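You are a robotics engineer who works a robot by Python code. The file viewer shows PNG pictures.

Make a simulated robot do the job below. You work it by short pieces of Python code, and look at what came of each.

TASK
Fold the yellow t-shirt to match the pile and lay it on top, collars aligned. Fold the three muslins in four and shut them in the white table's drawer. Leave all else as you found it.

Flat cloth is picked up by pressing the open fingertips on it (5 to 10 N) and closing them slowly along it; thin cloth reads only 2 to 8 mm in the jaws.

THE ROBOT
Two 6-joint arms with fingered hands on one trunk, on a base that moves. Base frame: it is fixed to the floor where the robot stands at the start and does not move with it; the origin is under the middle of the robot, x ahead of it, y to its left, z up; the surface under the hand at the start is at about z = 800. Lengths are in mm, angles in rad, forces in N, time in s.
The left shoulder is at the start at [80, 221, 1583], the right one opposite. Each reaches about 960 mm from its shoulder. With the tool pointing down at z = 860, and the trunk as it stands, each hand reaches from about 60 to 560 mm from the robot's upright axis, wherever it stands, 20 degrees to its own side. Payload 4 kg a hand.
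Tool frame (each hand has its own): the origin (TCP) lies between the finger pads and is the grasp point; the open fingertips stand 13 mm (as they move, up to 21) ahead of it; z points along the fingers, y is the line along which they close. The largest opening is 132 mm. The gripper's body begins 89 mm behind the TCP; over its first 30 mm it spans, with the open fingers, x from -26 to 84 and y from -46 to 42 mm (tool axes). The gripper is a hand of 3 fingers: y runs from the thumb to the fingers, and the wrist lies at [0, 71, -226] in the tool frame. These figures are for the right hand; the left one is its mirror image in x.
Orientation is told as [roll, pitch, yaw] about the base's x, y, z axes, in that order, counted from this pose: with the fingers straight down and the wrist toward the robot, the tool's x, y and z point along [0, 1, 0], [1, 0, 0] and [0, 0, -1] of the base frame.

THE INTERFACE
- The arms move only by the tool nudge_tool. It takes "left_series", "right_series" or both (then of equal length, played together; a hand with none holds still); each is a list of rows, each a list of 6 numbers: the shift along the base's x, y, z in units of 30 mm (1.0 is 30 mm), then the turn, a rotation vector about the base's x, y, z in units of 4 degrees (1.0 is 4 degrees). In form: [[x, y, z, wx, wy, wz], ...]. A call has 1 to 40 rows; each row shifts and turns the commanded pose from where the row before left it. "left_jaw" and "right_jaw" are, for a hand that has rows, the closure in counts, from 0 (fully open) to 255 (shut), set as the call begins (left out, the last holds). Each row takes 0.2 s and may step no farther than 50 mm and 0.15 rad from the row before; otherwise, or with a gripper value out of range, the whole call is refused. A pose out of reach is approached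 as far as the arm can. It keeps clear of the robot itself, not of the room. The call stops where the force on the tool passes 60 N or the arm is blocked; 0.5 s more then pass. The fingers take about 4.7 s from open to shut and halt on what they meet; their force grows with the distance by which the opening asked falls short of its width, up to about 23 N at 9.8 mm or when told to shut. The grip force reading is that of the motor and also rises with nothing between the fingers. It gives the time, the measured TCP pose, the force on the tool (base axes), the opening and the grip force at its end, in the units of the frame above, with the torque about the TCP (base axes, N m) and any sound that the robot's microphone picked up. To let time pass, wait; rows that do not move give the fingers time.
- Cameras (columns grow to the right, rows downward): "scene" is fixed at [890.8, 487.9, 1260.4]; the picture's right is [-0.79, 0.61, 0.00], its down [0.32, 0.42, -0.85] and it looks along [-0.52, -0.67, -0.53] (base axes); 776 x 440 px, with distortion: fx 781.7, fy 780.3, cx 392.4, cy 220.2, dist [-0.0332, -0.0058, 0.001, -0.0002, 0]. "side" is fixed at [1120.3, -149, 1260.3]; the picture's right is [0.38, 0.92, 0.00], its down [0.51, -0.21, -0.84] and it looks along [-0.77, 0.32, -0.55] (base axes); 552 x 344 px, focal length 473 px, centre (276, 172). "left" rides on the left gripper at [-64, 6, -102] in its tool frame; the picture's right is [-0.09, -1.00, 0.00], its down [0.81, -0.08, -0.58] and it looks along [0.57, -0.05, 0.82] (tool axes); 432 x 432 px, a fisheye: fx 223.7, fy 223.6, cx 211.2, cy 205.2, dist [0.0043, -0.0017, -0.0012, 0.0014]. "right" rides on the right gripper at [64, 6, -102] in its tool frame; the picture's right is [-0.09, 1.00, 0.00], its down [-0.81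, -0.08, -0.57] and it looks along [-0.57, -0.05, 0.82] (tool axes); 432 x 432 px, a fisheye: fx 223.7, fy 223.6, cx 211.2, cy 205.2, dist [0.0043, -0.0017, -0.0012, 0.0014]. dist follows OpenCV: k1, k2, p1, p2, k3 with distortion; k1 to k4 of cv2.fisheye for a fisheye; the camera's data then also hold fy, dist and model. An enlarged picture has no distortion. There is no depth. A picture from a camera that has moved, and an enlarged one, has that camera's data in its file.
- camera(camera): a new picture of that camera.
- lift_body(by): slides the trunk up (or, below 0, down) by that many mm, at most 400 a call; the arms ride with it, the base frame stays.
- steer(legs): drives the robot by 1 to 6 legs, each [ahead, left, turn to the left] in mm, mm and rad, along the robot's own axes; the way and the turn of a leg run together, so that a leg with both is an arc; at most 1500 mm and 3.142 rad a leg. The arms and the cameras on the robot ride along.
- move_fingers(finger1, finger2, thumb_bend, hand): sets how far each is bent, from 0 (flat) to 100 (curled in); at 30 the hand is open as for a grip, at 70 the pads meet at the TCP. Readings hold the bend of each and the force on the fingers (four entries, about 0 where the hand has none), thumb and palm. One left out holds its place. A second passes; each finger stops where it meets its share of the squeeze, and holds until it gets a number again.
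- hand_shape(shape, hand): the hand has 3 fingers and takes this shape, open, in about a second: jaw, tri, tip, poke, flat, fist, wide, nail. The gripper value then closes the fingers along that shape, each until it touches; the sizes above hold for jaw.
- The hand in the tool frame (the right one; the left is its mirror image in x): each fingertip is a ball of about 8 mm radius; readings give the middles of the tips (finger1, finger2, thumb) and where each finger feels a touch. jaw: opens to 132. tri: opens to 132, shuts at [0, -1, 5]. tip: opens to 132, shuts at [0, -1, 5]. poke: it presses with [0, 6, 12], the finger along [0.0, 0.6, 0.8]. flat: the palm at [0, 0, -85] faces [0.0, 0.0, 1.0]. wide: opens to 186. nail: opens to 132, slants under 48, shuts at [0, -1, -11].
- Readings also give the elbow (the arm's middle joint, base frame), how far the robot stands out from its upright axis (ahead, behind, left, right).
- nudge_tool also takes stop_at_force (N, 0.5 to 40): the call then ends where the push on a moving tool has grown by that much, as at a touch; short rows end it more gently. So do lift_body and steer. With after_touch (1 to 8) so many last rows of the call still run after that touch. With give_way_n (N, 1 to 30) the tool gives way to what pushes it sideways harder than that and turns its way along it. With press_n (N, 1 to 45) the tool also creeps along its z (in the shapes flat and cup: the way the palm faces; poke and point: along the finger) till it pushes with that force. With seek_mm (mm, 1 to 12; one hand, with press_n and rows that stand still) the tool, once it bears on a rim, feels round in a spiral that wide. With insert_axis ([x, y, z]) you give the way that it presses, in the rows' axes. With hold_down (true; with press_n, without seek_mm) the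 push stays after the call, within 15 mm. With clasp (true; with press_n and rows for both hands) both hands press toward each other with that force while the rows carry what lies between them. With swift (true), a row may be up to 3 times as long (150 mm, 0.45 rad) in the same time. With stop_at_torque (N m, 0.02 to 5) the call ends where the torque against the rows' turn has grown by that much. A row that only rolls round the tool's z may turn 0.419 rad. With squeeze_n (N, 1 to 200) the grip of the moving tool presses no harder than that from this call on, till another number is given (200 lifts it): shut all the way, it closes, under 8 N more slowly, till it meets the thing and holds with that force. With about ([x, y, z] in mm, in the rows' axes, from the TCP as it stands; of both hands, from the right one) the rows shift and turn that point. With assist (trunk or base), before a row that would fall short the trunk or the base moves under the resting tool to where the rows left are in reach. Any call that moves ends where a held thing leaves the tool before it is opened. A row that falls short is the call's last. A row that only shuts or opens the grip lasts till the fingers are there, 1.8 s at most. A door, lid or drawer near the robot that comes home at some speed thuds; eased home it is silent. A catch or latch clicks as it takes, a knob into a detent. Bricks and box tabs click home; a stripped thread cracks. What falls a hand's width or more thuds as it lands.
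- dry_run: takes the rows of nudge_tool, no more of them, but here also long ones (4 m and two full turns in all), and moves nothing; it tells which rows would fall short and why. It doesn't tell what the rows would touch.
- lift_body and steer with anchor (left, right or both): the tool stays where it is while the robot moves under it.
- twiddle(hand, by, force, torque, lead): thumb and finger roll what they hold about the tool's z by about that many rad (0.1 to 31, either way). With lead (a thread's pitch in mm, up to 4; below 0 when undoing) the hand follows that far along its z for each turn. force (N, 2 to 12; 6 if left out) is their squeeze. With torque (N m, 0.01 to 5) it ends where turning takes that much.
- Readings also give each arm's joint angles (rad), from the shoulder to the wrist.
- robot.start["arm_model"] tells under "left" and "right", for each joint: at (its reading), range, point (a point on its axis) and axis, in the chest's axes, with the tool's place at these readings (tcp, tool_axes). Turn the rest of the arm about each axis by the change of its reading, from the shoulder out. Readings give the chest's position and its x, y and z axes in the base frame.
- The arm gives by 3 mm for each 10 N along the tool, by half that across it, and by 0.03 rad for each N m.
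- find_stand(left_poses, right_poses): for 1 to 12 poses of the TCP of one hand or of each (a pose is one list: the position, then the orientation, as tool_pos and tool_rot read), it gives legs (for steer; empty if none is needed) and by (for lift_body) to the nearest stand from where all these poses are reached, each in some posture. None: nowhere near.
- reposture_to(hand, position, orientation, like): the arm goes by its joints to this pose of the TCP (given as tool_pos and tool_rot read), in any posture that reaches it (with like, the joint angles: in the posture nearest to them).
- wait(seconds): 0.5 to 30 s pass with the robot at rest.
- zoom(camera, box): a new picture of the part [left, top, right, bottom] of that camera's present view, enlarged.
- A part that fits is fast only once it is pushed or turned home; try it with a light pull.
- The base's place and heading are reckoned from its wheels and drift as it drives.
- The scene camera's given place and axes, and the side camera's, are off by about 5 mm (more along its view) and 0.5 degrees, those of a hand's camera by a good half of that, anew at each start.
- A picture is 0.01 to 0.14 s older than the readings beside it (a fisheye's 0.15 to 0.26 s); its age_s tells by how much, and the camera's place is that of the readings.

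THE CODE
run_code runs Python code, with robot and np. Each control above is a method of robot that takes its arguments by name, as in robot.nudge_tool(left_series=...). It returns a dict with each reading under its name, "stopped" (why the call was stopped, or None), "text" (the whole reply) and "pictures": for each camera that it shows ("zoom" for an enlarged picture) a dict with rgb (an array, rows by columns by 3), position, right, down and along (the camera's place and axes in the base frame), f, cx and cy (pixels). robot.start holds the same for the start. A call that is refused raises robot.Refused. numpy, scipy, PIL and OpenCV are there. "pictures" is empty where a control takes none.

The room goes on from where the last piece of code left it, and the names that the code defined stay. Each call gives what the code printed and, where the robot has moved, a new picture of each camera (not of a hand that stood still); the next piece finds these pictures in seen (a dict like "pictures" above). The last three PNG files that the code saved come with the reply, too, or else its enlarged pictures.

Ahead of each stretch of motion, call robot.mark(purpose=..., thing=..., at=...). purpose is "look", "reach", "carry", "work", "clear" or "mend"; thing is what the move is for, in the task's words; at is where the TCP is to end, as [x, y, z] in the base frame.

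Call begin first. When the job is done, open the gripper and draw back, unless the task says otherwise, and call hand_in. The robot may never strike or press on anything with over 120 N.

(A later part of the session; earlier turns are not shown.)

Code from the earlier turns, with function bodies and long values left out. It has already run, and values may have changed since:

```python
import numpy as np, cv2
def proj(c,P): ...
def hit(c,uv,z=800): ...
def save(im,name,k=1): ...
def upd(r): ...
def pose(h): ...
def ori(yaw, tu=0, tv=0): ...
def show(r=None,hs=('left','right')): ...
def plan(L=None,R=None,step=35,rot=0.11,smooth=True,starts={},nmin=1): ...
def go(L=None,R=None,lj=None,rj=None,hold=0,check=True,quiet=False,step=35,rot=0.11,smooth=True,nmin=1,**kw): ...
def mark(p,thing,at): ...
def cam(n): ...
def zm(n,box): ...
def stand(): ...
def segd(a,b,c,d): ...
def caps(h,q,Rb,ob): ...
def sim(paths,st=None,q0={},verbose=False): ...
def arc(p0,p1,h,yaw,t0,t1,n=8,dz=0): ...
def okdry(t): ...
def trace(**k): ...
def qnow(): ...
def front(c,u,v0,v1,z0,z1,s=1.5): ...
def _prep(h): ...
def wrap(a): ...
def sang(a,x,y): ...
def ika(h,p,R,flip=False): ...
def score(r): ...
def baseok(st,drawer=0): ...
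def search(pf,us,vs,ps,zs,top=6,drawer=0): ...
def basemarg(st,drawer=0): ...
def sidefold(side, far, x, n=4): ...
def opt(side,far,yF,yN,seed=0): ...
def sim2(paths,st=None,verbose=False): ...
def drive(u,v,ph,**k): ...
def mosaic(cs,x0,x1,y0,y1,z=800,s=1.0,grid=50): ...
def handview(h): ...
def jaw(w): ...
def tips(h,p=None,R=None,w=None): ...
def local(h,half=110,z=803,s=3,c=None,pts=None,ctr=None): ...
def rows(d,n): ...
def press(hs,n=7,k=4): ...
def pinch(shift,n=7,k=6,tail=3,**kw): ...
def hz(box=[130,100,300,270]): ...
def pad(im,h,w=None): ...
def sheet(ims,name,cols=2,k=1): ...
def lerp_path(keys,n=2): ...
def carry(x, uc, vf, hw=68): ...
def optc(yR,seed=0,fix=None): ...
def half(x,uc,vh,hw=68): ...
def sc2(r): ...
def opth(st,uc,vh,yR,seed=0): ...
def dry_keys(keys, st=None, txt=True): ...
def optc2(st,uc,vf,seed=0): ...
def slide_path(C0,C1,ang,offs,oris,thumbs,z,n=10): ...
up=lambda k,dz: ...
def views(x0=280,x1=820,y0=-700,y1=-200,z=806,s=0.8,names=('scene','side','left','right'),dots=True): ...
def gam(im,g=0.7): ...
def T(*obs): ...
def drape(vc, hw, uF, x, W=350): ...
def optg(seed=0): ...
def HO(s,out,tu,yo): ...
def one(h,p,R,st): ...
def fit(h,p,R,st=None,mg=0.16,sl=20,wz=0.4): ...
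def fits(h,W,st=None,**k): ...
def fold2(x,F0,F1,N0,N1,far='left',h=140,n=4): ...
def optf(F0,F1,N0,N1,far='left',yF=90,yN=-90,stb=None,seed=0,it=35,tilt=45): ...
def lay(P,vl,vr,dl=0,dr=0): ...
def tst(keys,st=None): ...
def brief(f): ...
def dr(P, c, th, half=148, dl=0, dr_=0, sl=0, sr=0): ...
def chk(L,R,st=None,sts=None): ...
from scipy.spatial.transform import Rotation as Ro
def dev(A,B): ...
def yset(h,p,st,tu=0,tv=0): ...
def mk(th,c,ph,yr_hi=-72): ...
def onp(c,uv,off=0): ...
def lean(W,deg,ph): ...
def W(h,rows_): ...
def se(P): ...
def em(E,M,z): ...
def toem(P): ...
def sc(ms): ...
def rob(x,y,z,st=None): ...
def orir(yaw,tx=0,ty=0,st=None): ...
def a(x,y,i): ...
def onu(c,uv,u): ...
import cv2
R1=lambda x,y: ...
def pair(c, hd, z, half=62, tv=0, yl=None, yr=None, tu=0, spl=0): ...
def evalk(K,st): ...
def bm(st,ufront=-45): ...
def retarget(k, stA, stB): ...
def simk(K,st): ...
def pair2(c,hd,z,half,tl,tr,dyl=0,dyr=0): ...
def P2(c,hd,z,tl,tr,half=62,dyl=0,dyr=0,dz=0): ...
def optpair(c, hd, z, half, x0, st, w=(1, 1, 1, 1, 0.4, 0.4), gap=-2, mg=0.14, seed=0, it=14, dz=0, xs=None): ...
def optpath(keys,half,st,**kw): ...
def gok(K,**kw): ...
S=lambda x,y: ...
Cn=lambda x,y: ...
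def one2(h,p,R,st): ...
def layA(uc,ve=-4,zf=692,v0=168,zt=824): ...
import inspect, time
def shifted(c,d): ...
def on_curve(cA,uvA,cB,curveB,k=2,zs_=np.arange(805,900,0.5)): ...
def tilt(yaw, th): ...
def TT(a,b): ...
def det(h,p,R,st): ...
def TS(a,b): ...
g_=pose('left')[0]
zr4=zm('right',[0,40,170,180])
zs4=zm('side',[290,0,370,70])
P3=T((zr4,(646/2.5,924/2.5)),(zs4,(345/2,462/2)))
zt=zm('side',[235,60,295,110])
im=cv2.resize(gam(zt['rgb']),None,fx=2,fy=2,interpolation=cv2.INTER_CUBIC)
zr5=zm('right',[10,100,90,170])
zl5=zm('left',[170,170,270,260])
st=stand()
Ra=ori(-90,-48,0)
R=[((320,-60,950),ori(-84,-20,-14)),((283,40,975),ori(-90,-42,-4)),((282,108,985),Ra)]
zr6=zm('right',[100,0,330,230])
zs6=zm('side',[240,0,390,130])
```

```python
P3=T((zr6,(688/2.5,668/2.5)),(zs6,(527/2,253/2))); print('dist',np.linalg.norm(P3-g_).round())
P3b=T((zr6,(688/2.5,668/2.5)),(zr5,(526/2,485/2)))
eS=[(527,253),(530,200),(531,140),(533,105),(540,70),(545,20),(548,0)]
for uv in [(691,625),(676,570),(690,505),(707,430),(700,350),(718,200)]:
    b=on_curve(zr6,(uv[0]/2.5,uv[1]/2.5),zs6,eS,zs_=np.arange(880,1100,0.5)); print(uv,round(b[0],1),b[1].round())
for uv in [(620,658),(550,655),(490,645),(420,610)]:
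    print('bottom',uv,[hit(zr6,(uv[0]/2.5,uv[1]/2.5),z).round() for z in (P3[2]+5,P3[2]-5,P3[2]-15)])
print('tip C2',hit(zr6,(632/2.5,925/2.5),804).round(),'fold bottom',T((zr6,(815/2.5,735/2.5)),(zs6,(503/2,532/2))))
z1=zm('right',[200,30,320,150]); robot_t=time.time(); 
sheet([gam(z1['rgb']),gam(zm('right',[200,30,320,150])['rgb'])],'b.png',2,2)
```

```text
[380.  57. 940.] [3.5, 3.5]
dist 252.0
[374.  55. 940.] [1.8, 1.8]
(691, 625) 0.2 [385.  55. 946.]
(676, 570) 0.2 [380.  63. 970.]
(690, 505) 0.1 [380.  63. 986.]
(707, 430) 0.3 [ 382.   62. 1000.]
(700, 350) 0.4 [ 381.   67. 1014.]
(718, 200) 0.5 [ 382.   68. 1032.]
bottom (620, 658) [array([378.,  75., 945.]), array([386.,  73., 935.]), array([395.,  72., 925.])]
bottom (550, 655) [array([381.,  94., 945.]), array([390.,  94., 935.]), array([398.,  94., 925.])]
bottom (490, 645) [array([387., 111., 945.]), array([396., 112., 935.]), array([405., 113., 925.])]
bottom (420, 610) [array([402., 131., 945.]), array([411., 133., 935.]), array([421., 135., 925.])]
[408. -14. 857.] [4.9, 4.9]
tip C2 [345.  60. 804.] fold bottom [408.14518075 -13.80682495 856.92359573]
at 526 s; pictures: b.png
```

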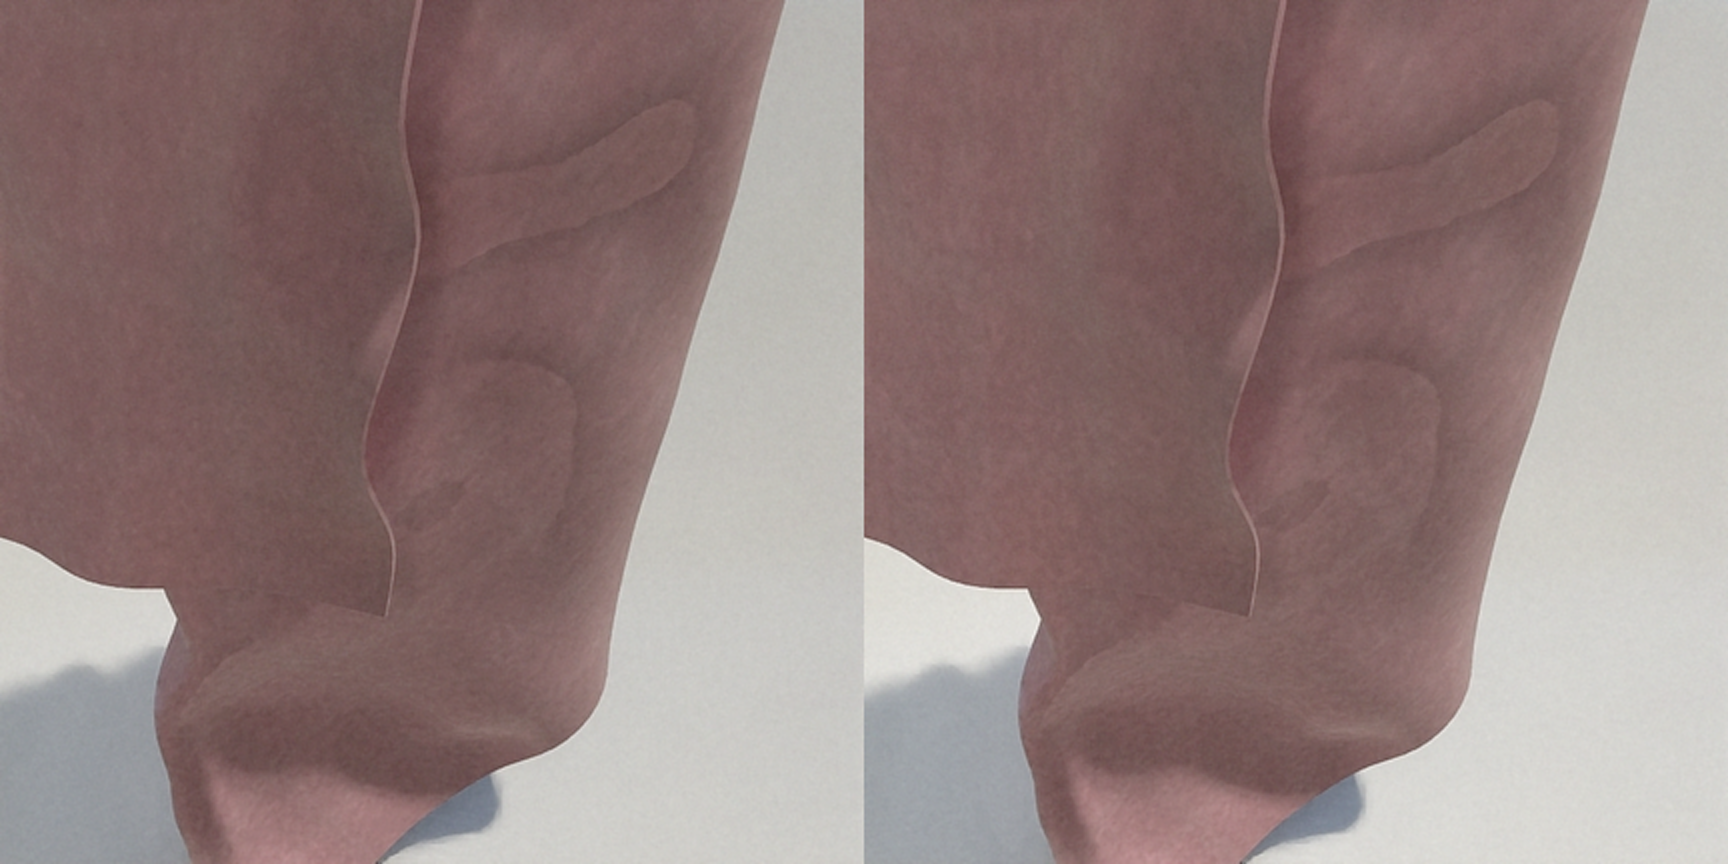

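```python
def sidetilt(yaw,th):
    # lean about the closing axis; th>0: camera side up (right hand), wrist leans to tool -x
    return ori(yaw)@Ro.from_rotvec([0,np.radians(th),0]).as_matrix()
Rb_=sidetilt(-45,52); print(Rb_.round(2))
st=stand(); Pm=np.array([368,50,958.])
pre=Pm-45*Rb_[:,2]
for p_ in (pre,Pm,Pm+[0,30,0]): print(p_.round(),np.round(one2('right',p_,Rb_,st),2))
R=[((305,55,985),sidetilt(-66,50)),(pre,Rb_)]
plan(None,R); print(sim2(trace()), simk([(pose('left'),(Pm+[0,30,0],Rb_))],st))
```

```text
[[ 0.44  0.71  0.56]
 [ 0.44 -0.71  0.56]
 [ 0.79  0.   -0.62]]
[343.  25. 986.] [  0.71 228.87  82.54]
[368.  50. 958.] [  0.85 186.47  95.82]
[368.  80. 958.] [  0.92 177.14 102.9 ]
{'slack': 210, 'marg': 0.28, 'gap': 999, 'body': 31, 'vmin': -397, 'zlow': 1009} {'slack': 177, 'marg': 0.17, 'gap': 91, 'body': 56, 'vmin': -334, 'zlow': 981}
at 526 s; pictures: none, as the robot has not moved
```

```python
mark('reach','pink muslin',[370,80,958])
r=go(None,R,rj=jaw(38),step=25,hold=1)
zr7=zm('right',[90,30,330,270]); zs7=zm('side',[260,0,380,110])
im=cv2.resize(gam(zr7['rgb']),None,fx=2.5,fy=2.5,interpolation=cv2.INTER_CUBIC)
print(np.array(proj(zr7,[374,55,940]))*2.5)
save(im,'b.png',1); save(gam(zs7['rgb']),'a.png',2)
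```

```text
l [ 401.7   79.7 1189.7] rpy [-34.   5.  96.] F [ 0.7  1.5 -2.6] w 0.0 g 23.2 ff [0.0, 0.1, 0.0, 0.1, 0.0]
r [343.3  24.3 986. ] rpy [ 52.  -0. -45.] F [-3.4  0.7 -1. ] w 39.0 g 0.1 ff [0.1, 0.1, 0.0, 0.0, 0.0]
t 528.6 base [-92. -65.] 4.8 chest z 1520.6 
[545.18503463 690.06137306]
at 529 s; pictures: scene, right, side, b.png, a.png
```

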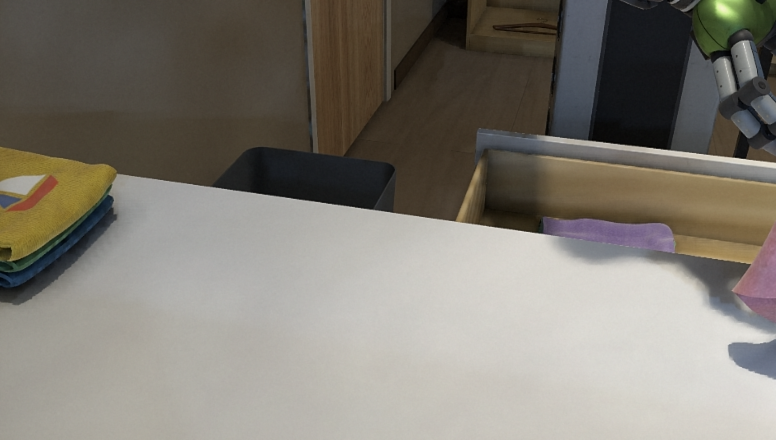

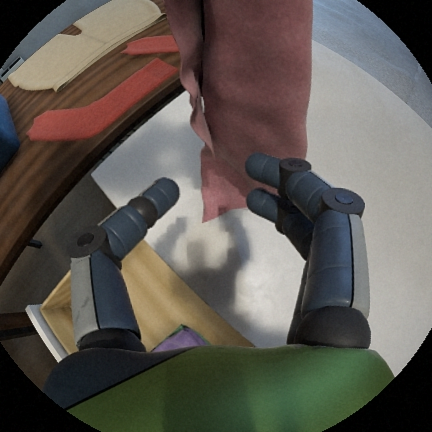

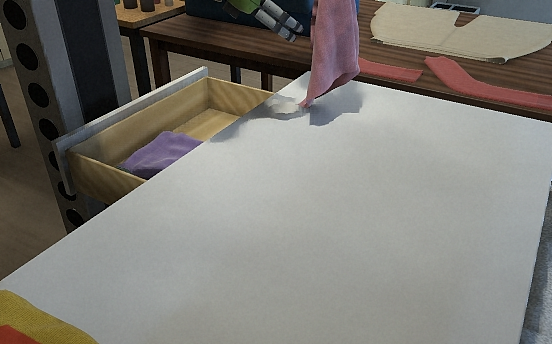

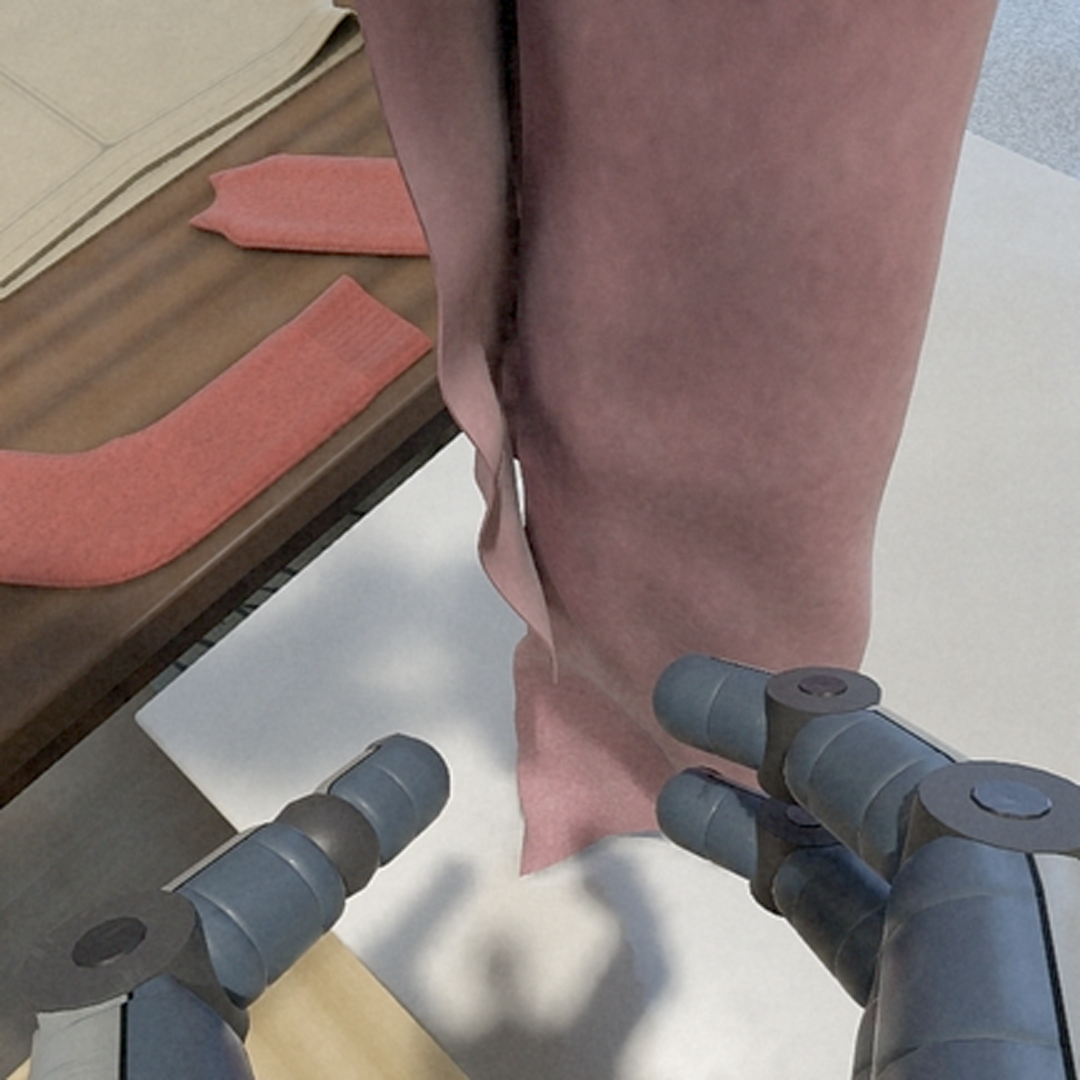

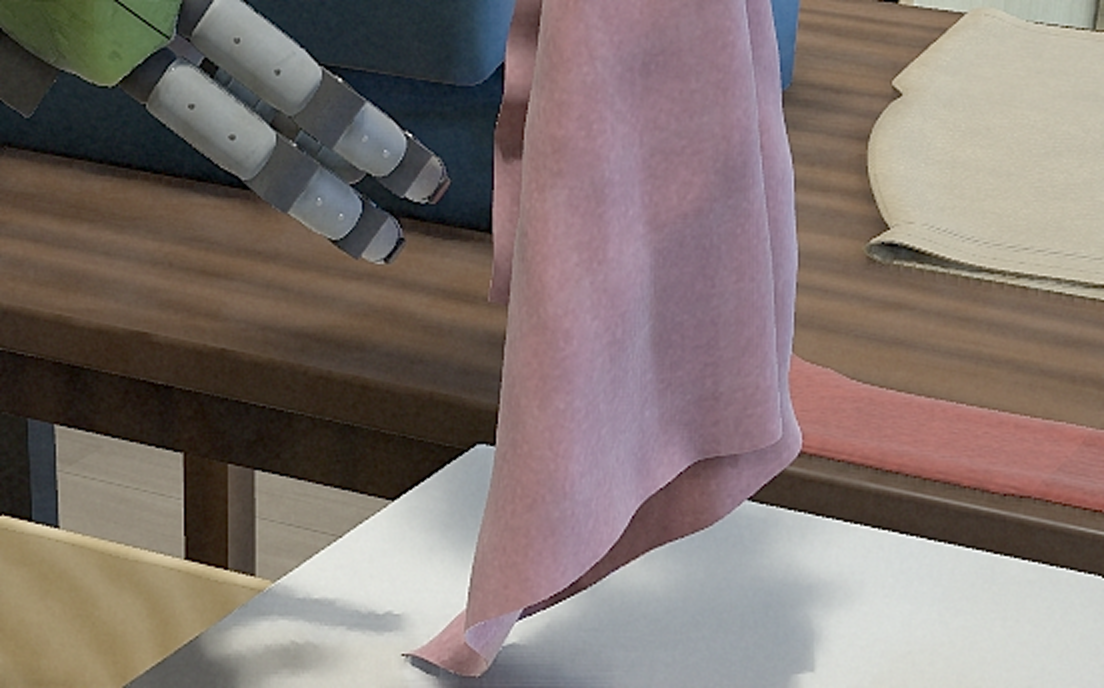

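```python
P3=T((zr7,(556/2.5,683/2.5)),(zr6,(688/2.5,668/2.5)))
e6=[(688,668),(692,635),(688,610),(676,575),(680,545),(692,500),(707,440),(705,395),(699,350),(708,280),(718,200)]
for uv in [(550,648),(530,622),(505,592),(482,555),(486,520),(498,470),(497,415),(487,365)]:
    b=on_curve(zr7,(uv[0]/2.5,uv[1]/2.5),zr6,e6,k=2.5,zs_=np.arange(900,1100,0.5)); print(uv,round(b[0],1),b[1].round())
b6=[(688,668),(620,658),(550,655),(490,645),(455,625),(420,610)]
for uv in [(550,640),(540,590),(525,535),(515,480)]:
    b=on_curve(zr7,(uv[0]/2.5,uv[1]/2.5),zr6,b6,k=2.5,zs_=np.arange(880,1000,0.5)); print('bottom',uv,round(b[0],1),b[1].round())
```

```text
[378.  55. 938.] [0.1, 0.1]
(550, 648) 0.2 [379.  57. 952.]
(530, 622) 0.2 [377.  60. 962.]
(505, 592) 0.2 [375.  64. 972.]
(482, 555) 0.2 [372.  66. 986.]
(486, 520) 0.1 [374.  65. 994.]
(498, 470) 0.0 [ 379.   64. 1004.]
(497, 415) 0.2 [ 382.   66. 1011.]
(487, 365) 0.1 [ 383.   67. 1019.]
bottom (550, 640) 0.2 [391.  69. 928.]
bottom (540, 590) 0.1 [409.  91. 912.]
bottom (525, 535) 0.1 [428. 116. 900.]
bottom (515, 480) 0.0 [444. 136. 898.]
at 529 s; pictures: none, as the robot has not moved
```

```python
r=go(None,[((388,76,947),Rb_)],step=16,hold=1)
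zr8=zm('right',[120,80,310,270]); zs8=zm('side',[280,0,380,110])
save(gam(zr8['rgb']),'b.png',2.2); save(gam(zs8['rgb']),'a.png',2)
```

```text
l [ 401.5   79.8 1189.7] rpy [-34.   5.  96.] F [ 1.1  1.4 -2.7] w 0.0 g 22.9 ff [0.0, 0.1, 0.0, 0.0, 0.1]
r [388.   76.2 946.8] rpy [ 52.   0. -45.] F [-2.9  0.6 -1.1] w 39.0 g 0.0 ff [0.1, 0.0, 0.0, 0.0, 0.1]
t 530.5 base [-92. -65.] 4.8 chest z 1520.6
at 531 s; pictures: scene, right, side, b.png, a.png
```

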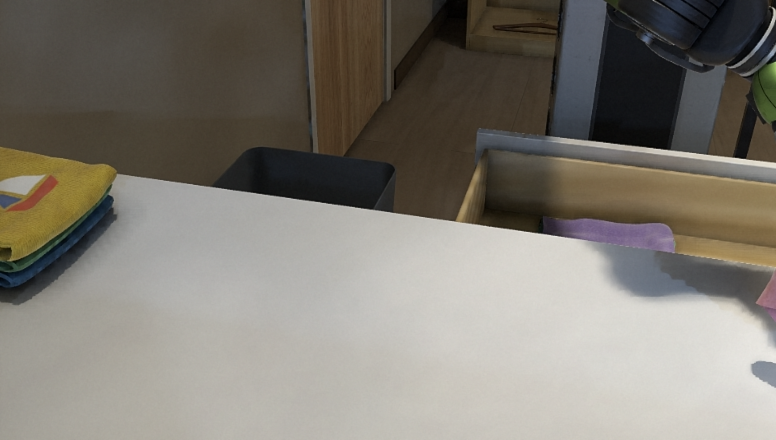

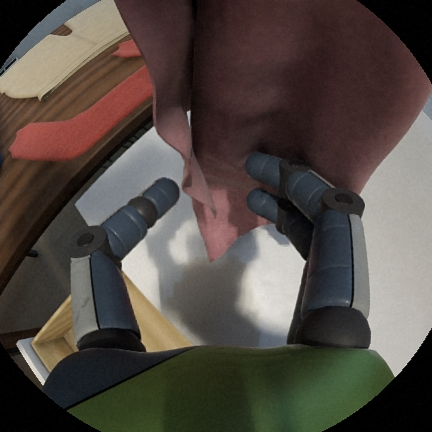

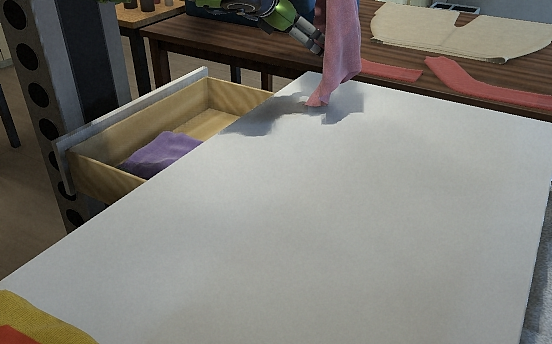

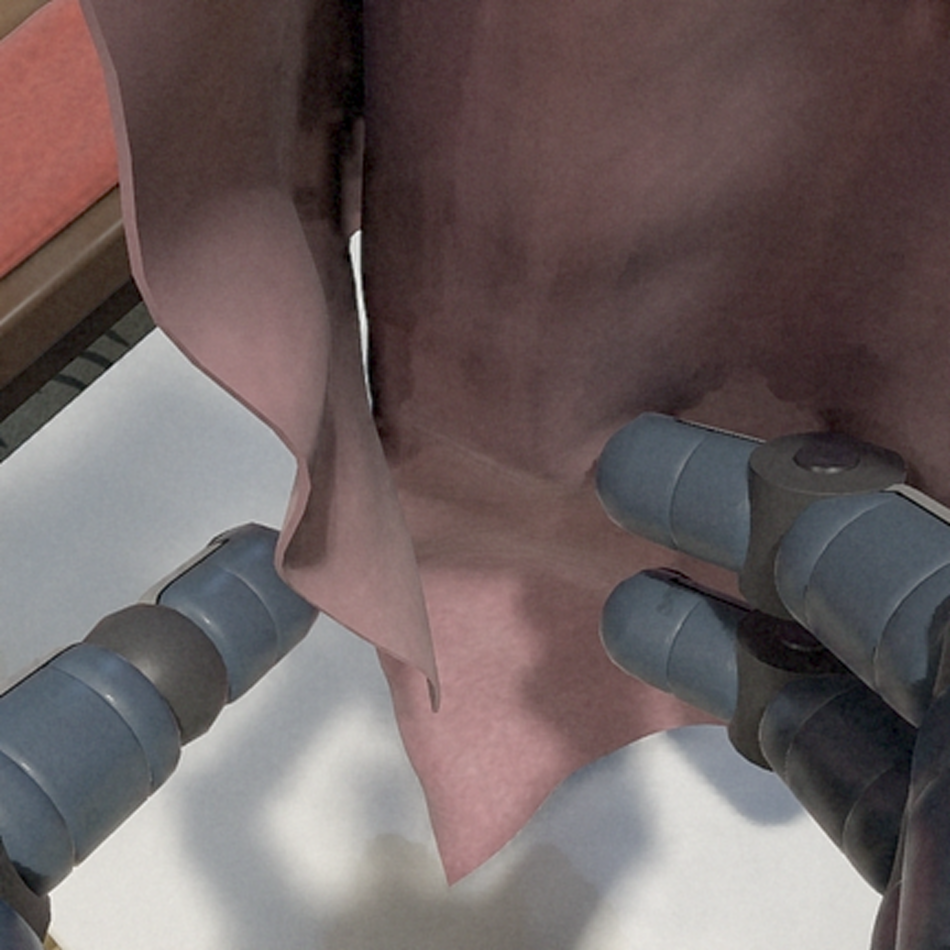

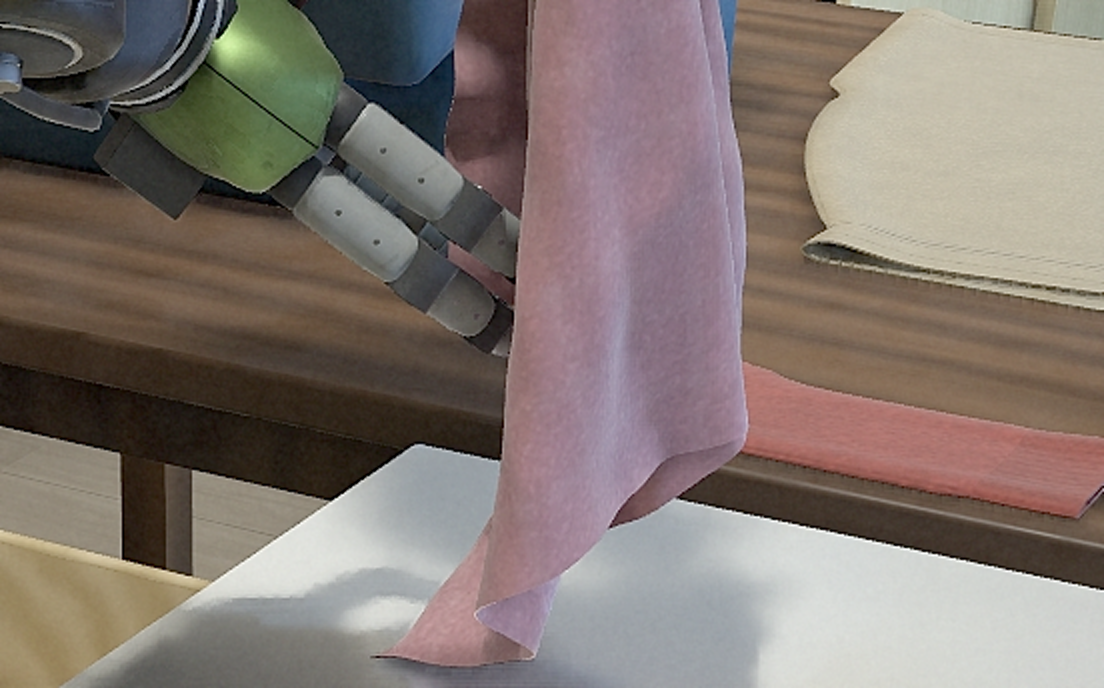

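```python
pp,RR=pose('right')
print(np.array(proj(zr8,P3))*2.2)
for uv,z in [((437,710),939),((430,680),952),((280,570),986)]:
    P_=hit(zr8,(uv[0]/2.2,uv[1]/2.2),z); print(P_.round(),((P_-pp)@RR).round())
```

```text
[519.06686791 776.40327006]
[377.  69. 939.] [-14.  -2.  -5.]
[378.  69. 952.] [ -3.  -2. -13.]
[373.  77. 986.] [ 25. -12. -32.]
at 531 s; pictures: none, as the robot has not moved
```

```python
r=go(None,[(pp+RR[:,2]*5+RR[:,0]*2,Rb_)],rj=255,step=2.5,hold=6)
mark('work','pink muslin',[365,25,975])
r=go(None,[((368,35,968),Rb_)],step=16)
zr8=zm('right',[120,40,310,230]); zs8=zm('side',[250,0,380,110])
save(gam(zr8['rgb']),'b.png',2.2); save(gam(zs8['rgb']),'a.png',2)
```

```text
l [ 401.7   79.9 1189.7] rpy [-34.   5.  96.] F [ 0.9  1.6 -2.7] w 0.0 g 23.1 ff [0.0, 0.0, 0.0, 0.0, 0.1]
r [391.6  79.8 945.8] rpy [ 52.   0. -45.] F [-3.3  0.2 -1.2] w 0.0 g 15.9 ff [0.0, 0.0, 0.0, 0.0, 0.0]
t 533.6 base [-92. -65.] 4.8 chest z 1520.6 
l [ 401.6   79.8 1189.8] rpy [-34.   5.  96.] F [ 0.8  1.5 -2.7] w 0.0 g 22.4 ff [0.0, 0.0, 0.1, 0.1, 0.1]
r [367.7  35.5 967.4] rpy [ 52.   0. -45.] F [-2.9  0.5 -1.8] w 0.0 g 22.9 ff [0.0, 0.0, 0.0, 0.0, 0.1]
t 535.2 base [-92. -65.] 4.8 chest z 1520.6
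at 536 s; pictures: scene, right, side, b.png, a.png
```

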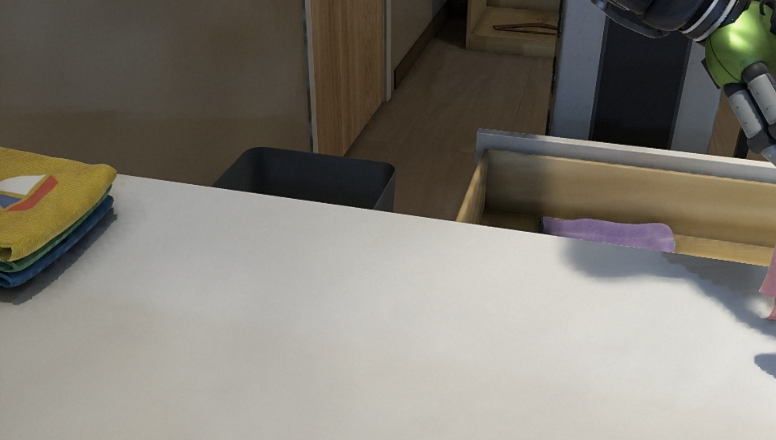

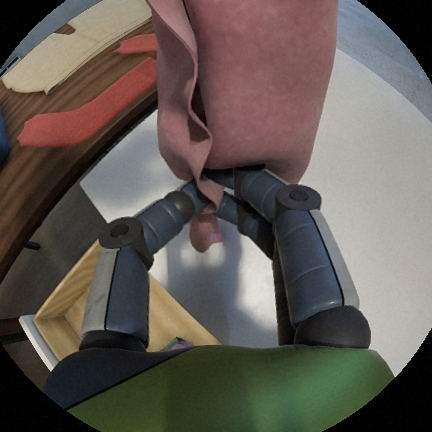

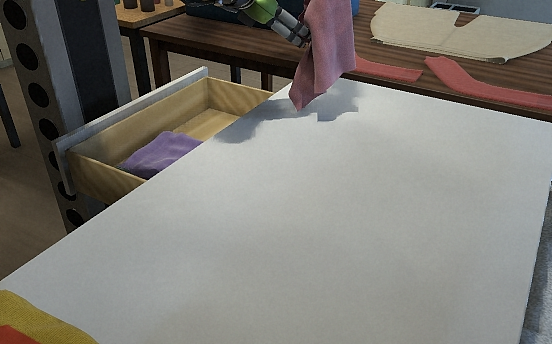

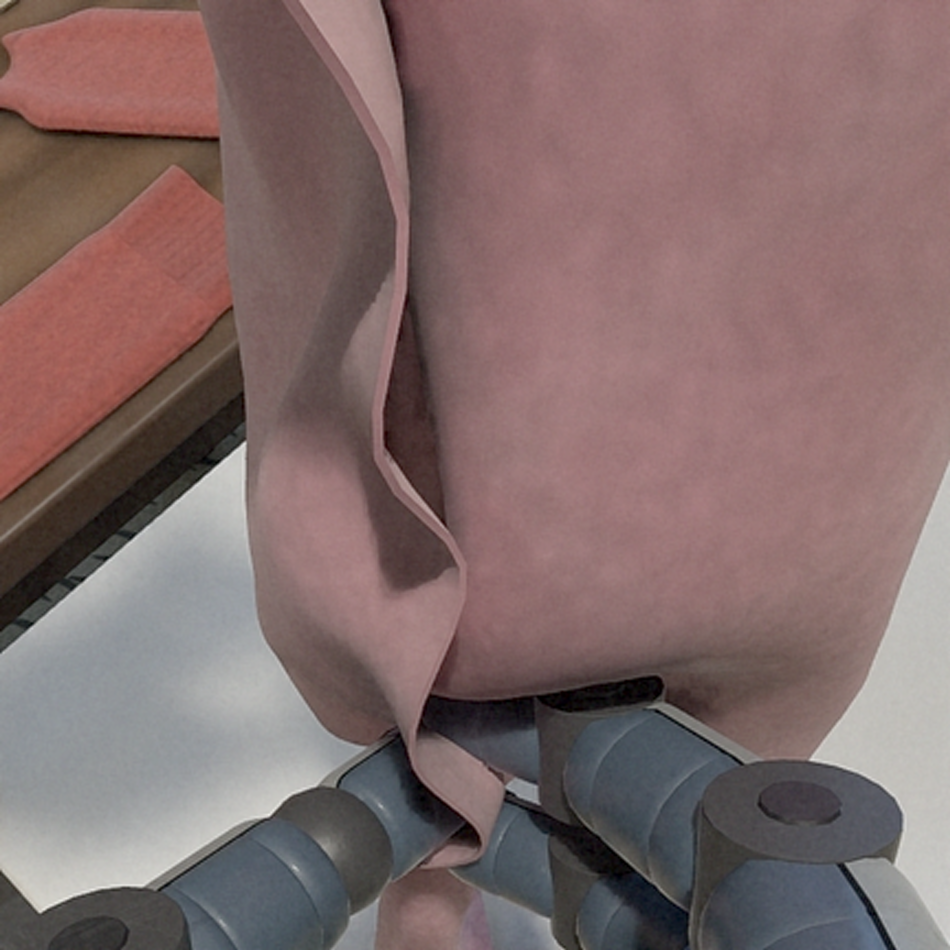

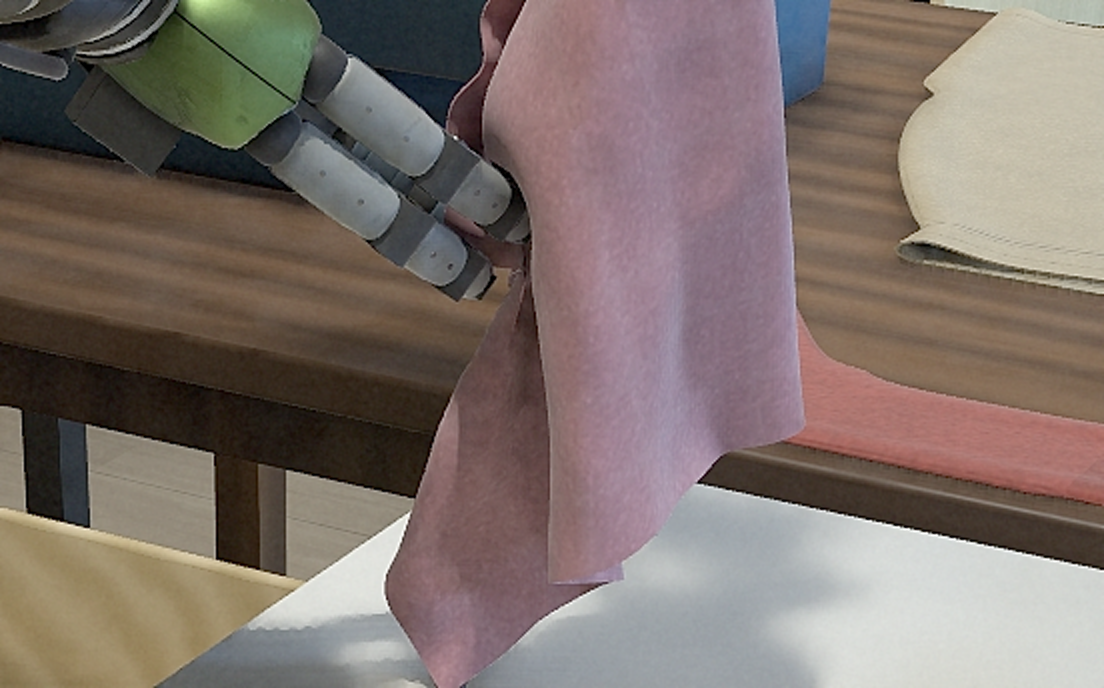

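```python
st=stand()
L=[((410,85,1190),ori(98,-34,0)),((430,90,1190),ori(97,-35,0)),((470,92,1192),ori(95,-38,0)),((520,92,1195),ori(92,-42,0))]
R=[((335,-20,1010),sidetilt(-52,50)),((355,-85,1070),ori(-62,-44,-18)),((440,-130,1140),ori(-72,-44,-10)),((520,-143,1195),ori(-78,-44,-6))]
for a_,b_ in zip(L,R): print(np.linalg.norm(np.array(a_[0])-b_[0]).round(),np.round(one2('left',*a_,st),2),np.round(one2('right',*b_,st),2))
plan(L,R); print(sim2(trace()))
tr=trace(); print([round(np.linalg.norm(np.array(a_[0])-b_[0])) for a_,b_ in zip(tr['left'],tr['right'])])
for u_,z_ in [(600,1190),(730,1170),(700,1125),(620,1110),(500,1010),(400,915),(300,830)]:
    print(u_,z_,[(tu,)+tuple(np.round(one2('left',(u_,92,z_),ori(90,tu,0),st)[:2],2).tolist())+tuple(np.round(one2('right',(u_,-143,z_),ori(-72,tu,0),st)[:2],2).tolist()) for tu in (-15,-30,-45,-55)])
```

```text
221.0 [  0.19 379.16 117.67] [  0.54 274.27  72.45]
225.0 [  0.25 362.4  122.53] [  0.31 344.04  62.41]
230.0 [  0.35 330.98 130.96] [  0.29 348.94 100.72]
235.0 [  0.46 291.27 141.3 ] [  0.41 313.89 135.09]
{'slack': 198, 'marg': 0.17, 'gap': 100, 'body': 49, 'vmin': -368, 'zlow': 991}
[229, 225, 223, 221, 222, 225, 227, 229, 230, 232, 234, 235]
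600 1190 [(-15, 0.2, 136.81, 0.03, 149.62), (-30, 0.35, 184.8, 0.18, 200.78), (-45, 0.57, 218.74, 0.39, 239.63), (-55, 0.7, 230.78, 0.57, 255.66)]
730 1170 [(-15, 0.59, 5.38, 0.36, 18.93), (-30, 0.62, 53.84, 0.43, 70.59), (-45, 0.78, 89.22, 0.6, 110.83), (-55, 0.91, 103.08, 0.75, 128.62)]
700 1125 [(-15, 0.53, 24.68, 0.35, 38.29), (-30, 0.63, 70.51, 0.45, 87.62), (-45, 0.81, 101.95, 0.64, 124.1), (-55, 0.9, 112.61, 0.8, 138.69)]
620 1110 [(-15, 0.37, 97.18, 0.21, 110.45), (-30, 0.53, 140.64, 0.36, 157.58), (-45, 0.75, 168.32, 0.59, 190.4), (-55, 0.91, 175.73, 0.77, 201.69)]
500 1010 [(-15, 0.42, 164.28, 0.29, 176.7), (-30, 0.63, 196.42, 0.5, 213.07), (-45, 0.79, 208.91, 0.7, 230.65), (-55, 0.8, 205.04, 0.7, 230.18)]
400 915 [(-15, 0.58, 182.3, 0.48, 193.13), (-30, 0.82, 200.77, 0.75, 216.02), (-45, 0.78, 197.67, 0.75, 217.53), (-55, 0.64, 183.74, 0.55, 206.34)]
300 830 [(-15, 0.77, 174.19, 0.74, 182.77), (-30, 0.74, 178.62, 0.7, 191.53), (-45, 0.51, 161.65, 0.44, 178.59), (-55, 0.38, 139.76, 0.19, 158.9)]
at 536 s; pictures: none, as the robot has not moved
```

```python
mark('work','pink muslin',[520,-143,1195])
r=go(L,R,step=28,hold=3)
sheet([cam('scene'),cam('side')],'a.png',2,1.4); sheet([gam(cam('left')['rgb']),gam(cam('right')['rgb'])],'b.png',2,2)
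```

```text
l [ 519.3   91.8 1194.9] rpy [-42.   1.  92.] F [ 1.   1.8 -2.9] w 0.0 g 23.0 ff [0.0, 0.0, 0.1, 0.1, 0.0]
r [ 520.2 -143.3 1195.7] rpy [ 45.  -3. -79.] F [-2.5  0.4  0. ] w 0.0 g 23.3 ff [0.0, 0.0, 0.0, 0.1, 0.1]
t 539.4 base [-92. -65.] 4.8 chest z 1520.6
at 541 s; pictures: scene, right, left, side, a.png, b.png
```

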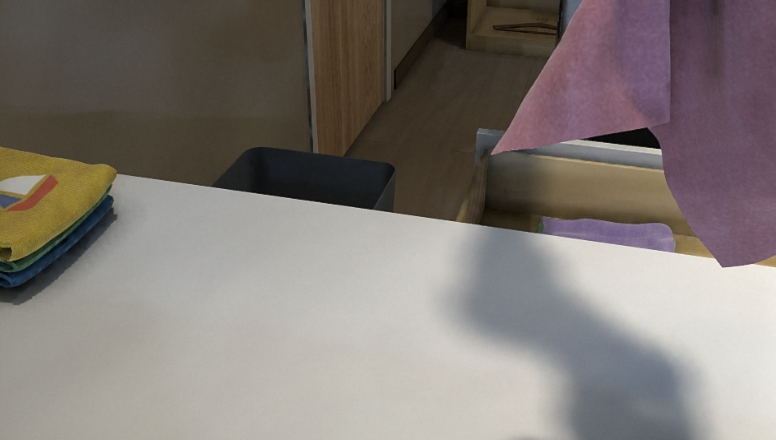

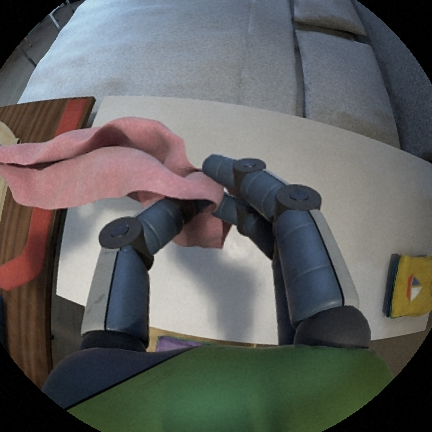

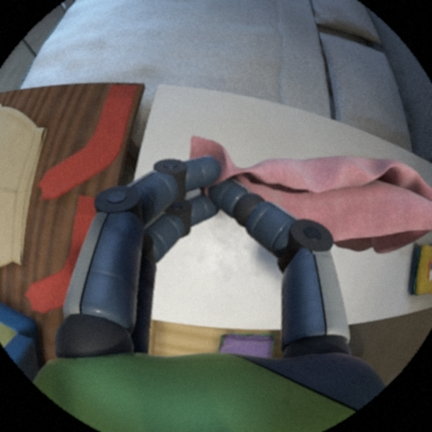

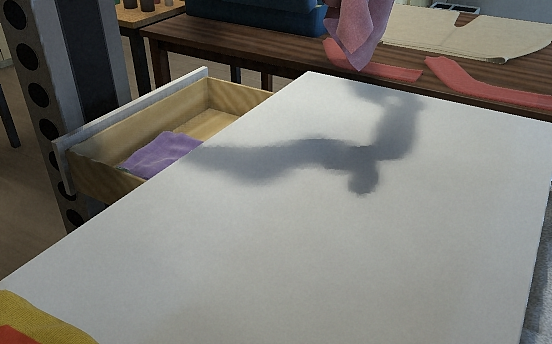

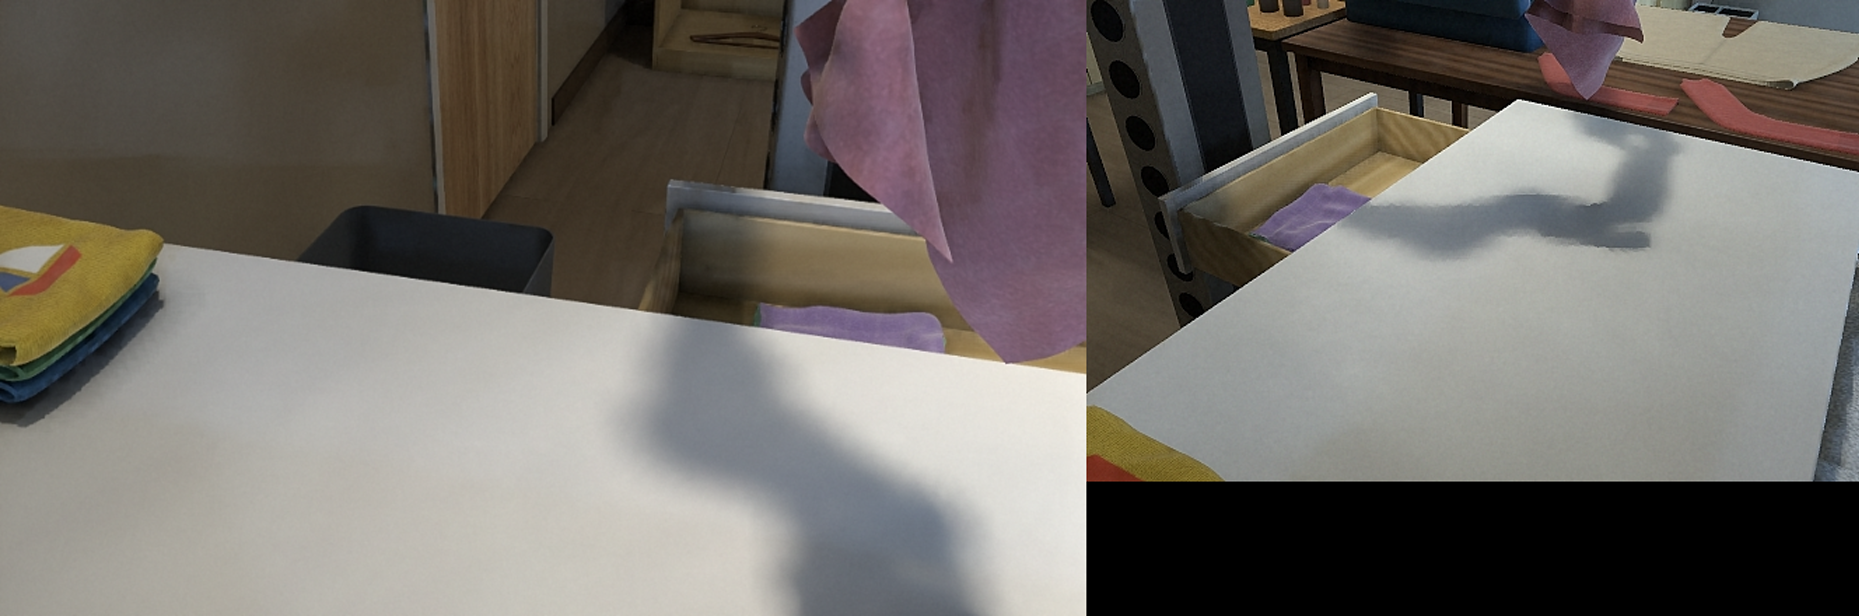

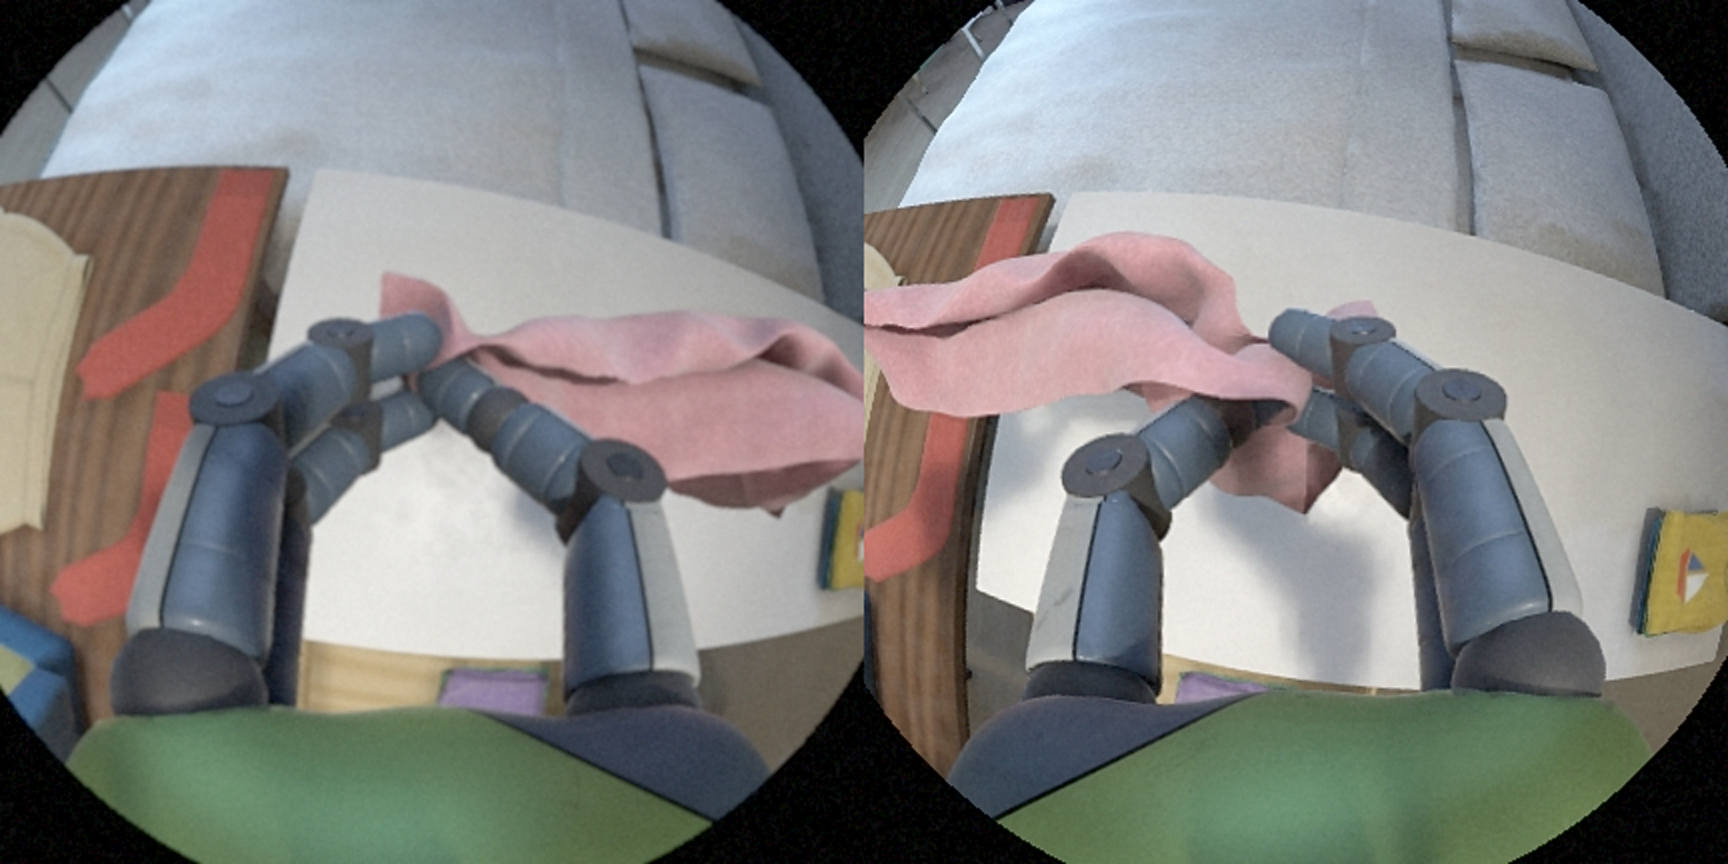

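```python
r=upd(robot.wait(seconds=1.5)); show(r)
sheet([zm('scene',[450,0,776,300]),zm('side',[280,0,440,110])],'a.png',2,1.4); sheet([gam(zm('left',[160,90,432,310])['rgb']),gam(zm('right',[0,70,280,290])['rgb'])],'b.png',2,2)
```

```text
l [ 519.9   91.9 1194.6] rpy [-42.   1.  92.] F [ 0.6  1.8 -3.1] w 0.0 g 23.2 ff [0.1, 0.0, 0.0, 0.0, 0.0]
r [ 520.7 -143.2 1195.2] rpy [ 45.  -3. -79.] F [-2.6  0.3 -0.1] w 0.0 g 23.5 ff [0.0, 0.1, 0.1, 0.0, 0.0]
t 544.6 base [-92. -65.] 4.8 chest z 1520.6
at 545 s; pictures: scene, side, a.png, b.png
```

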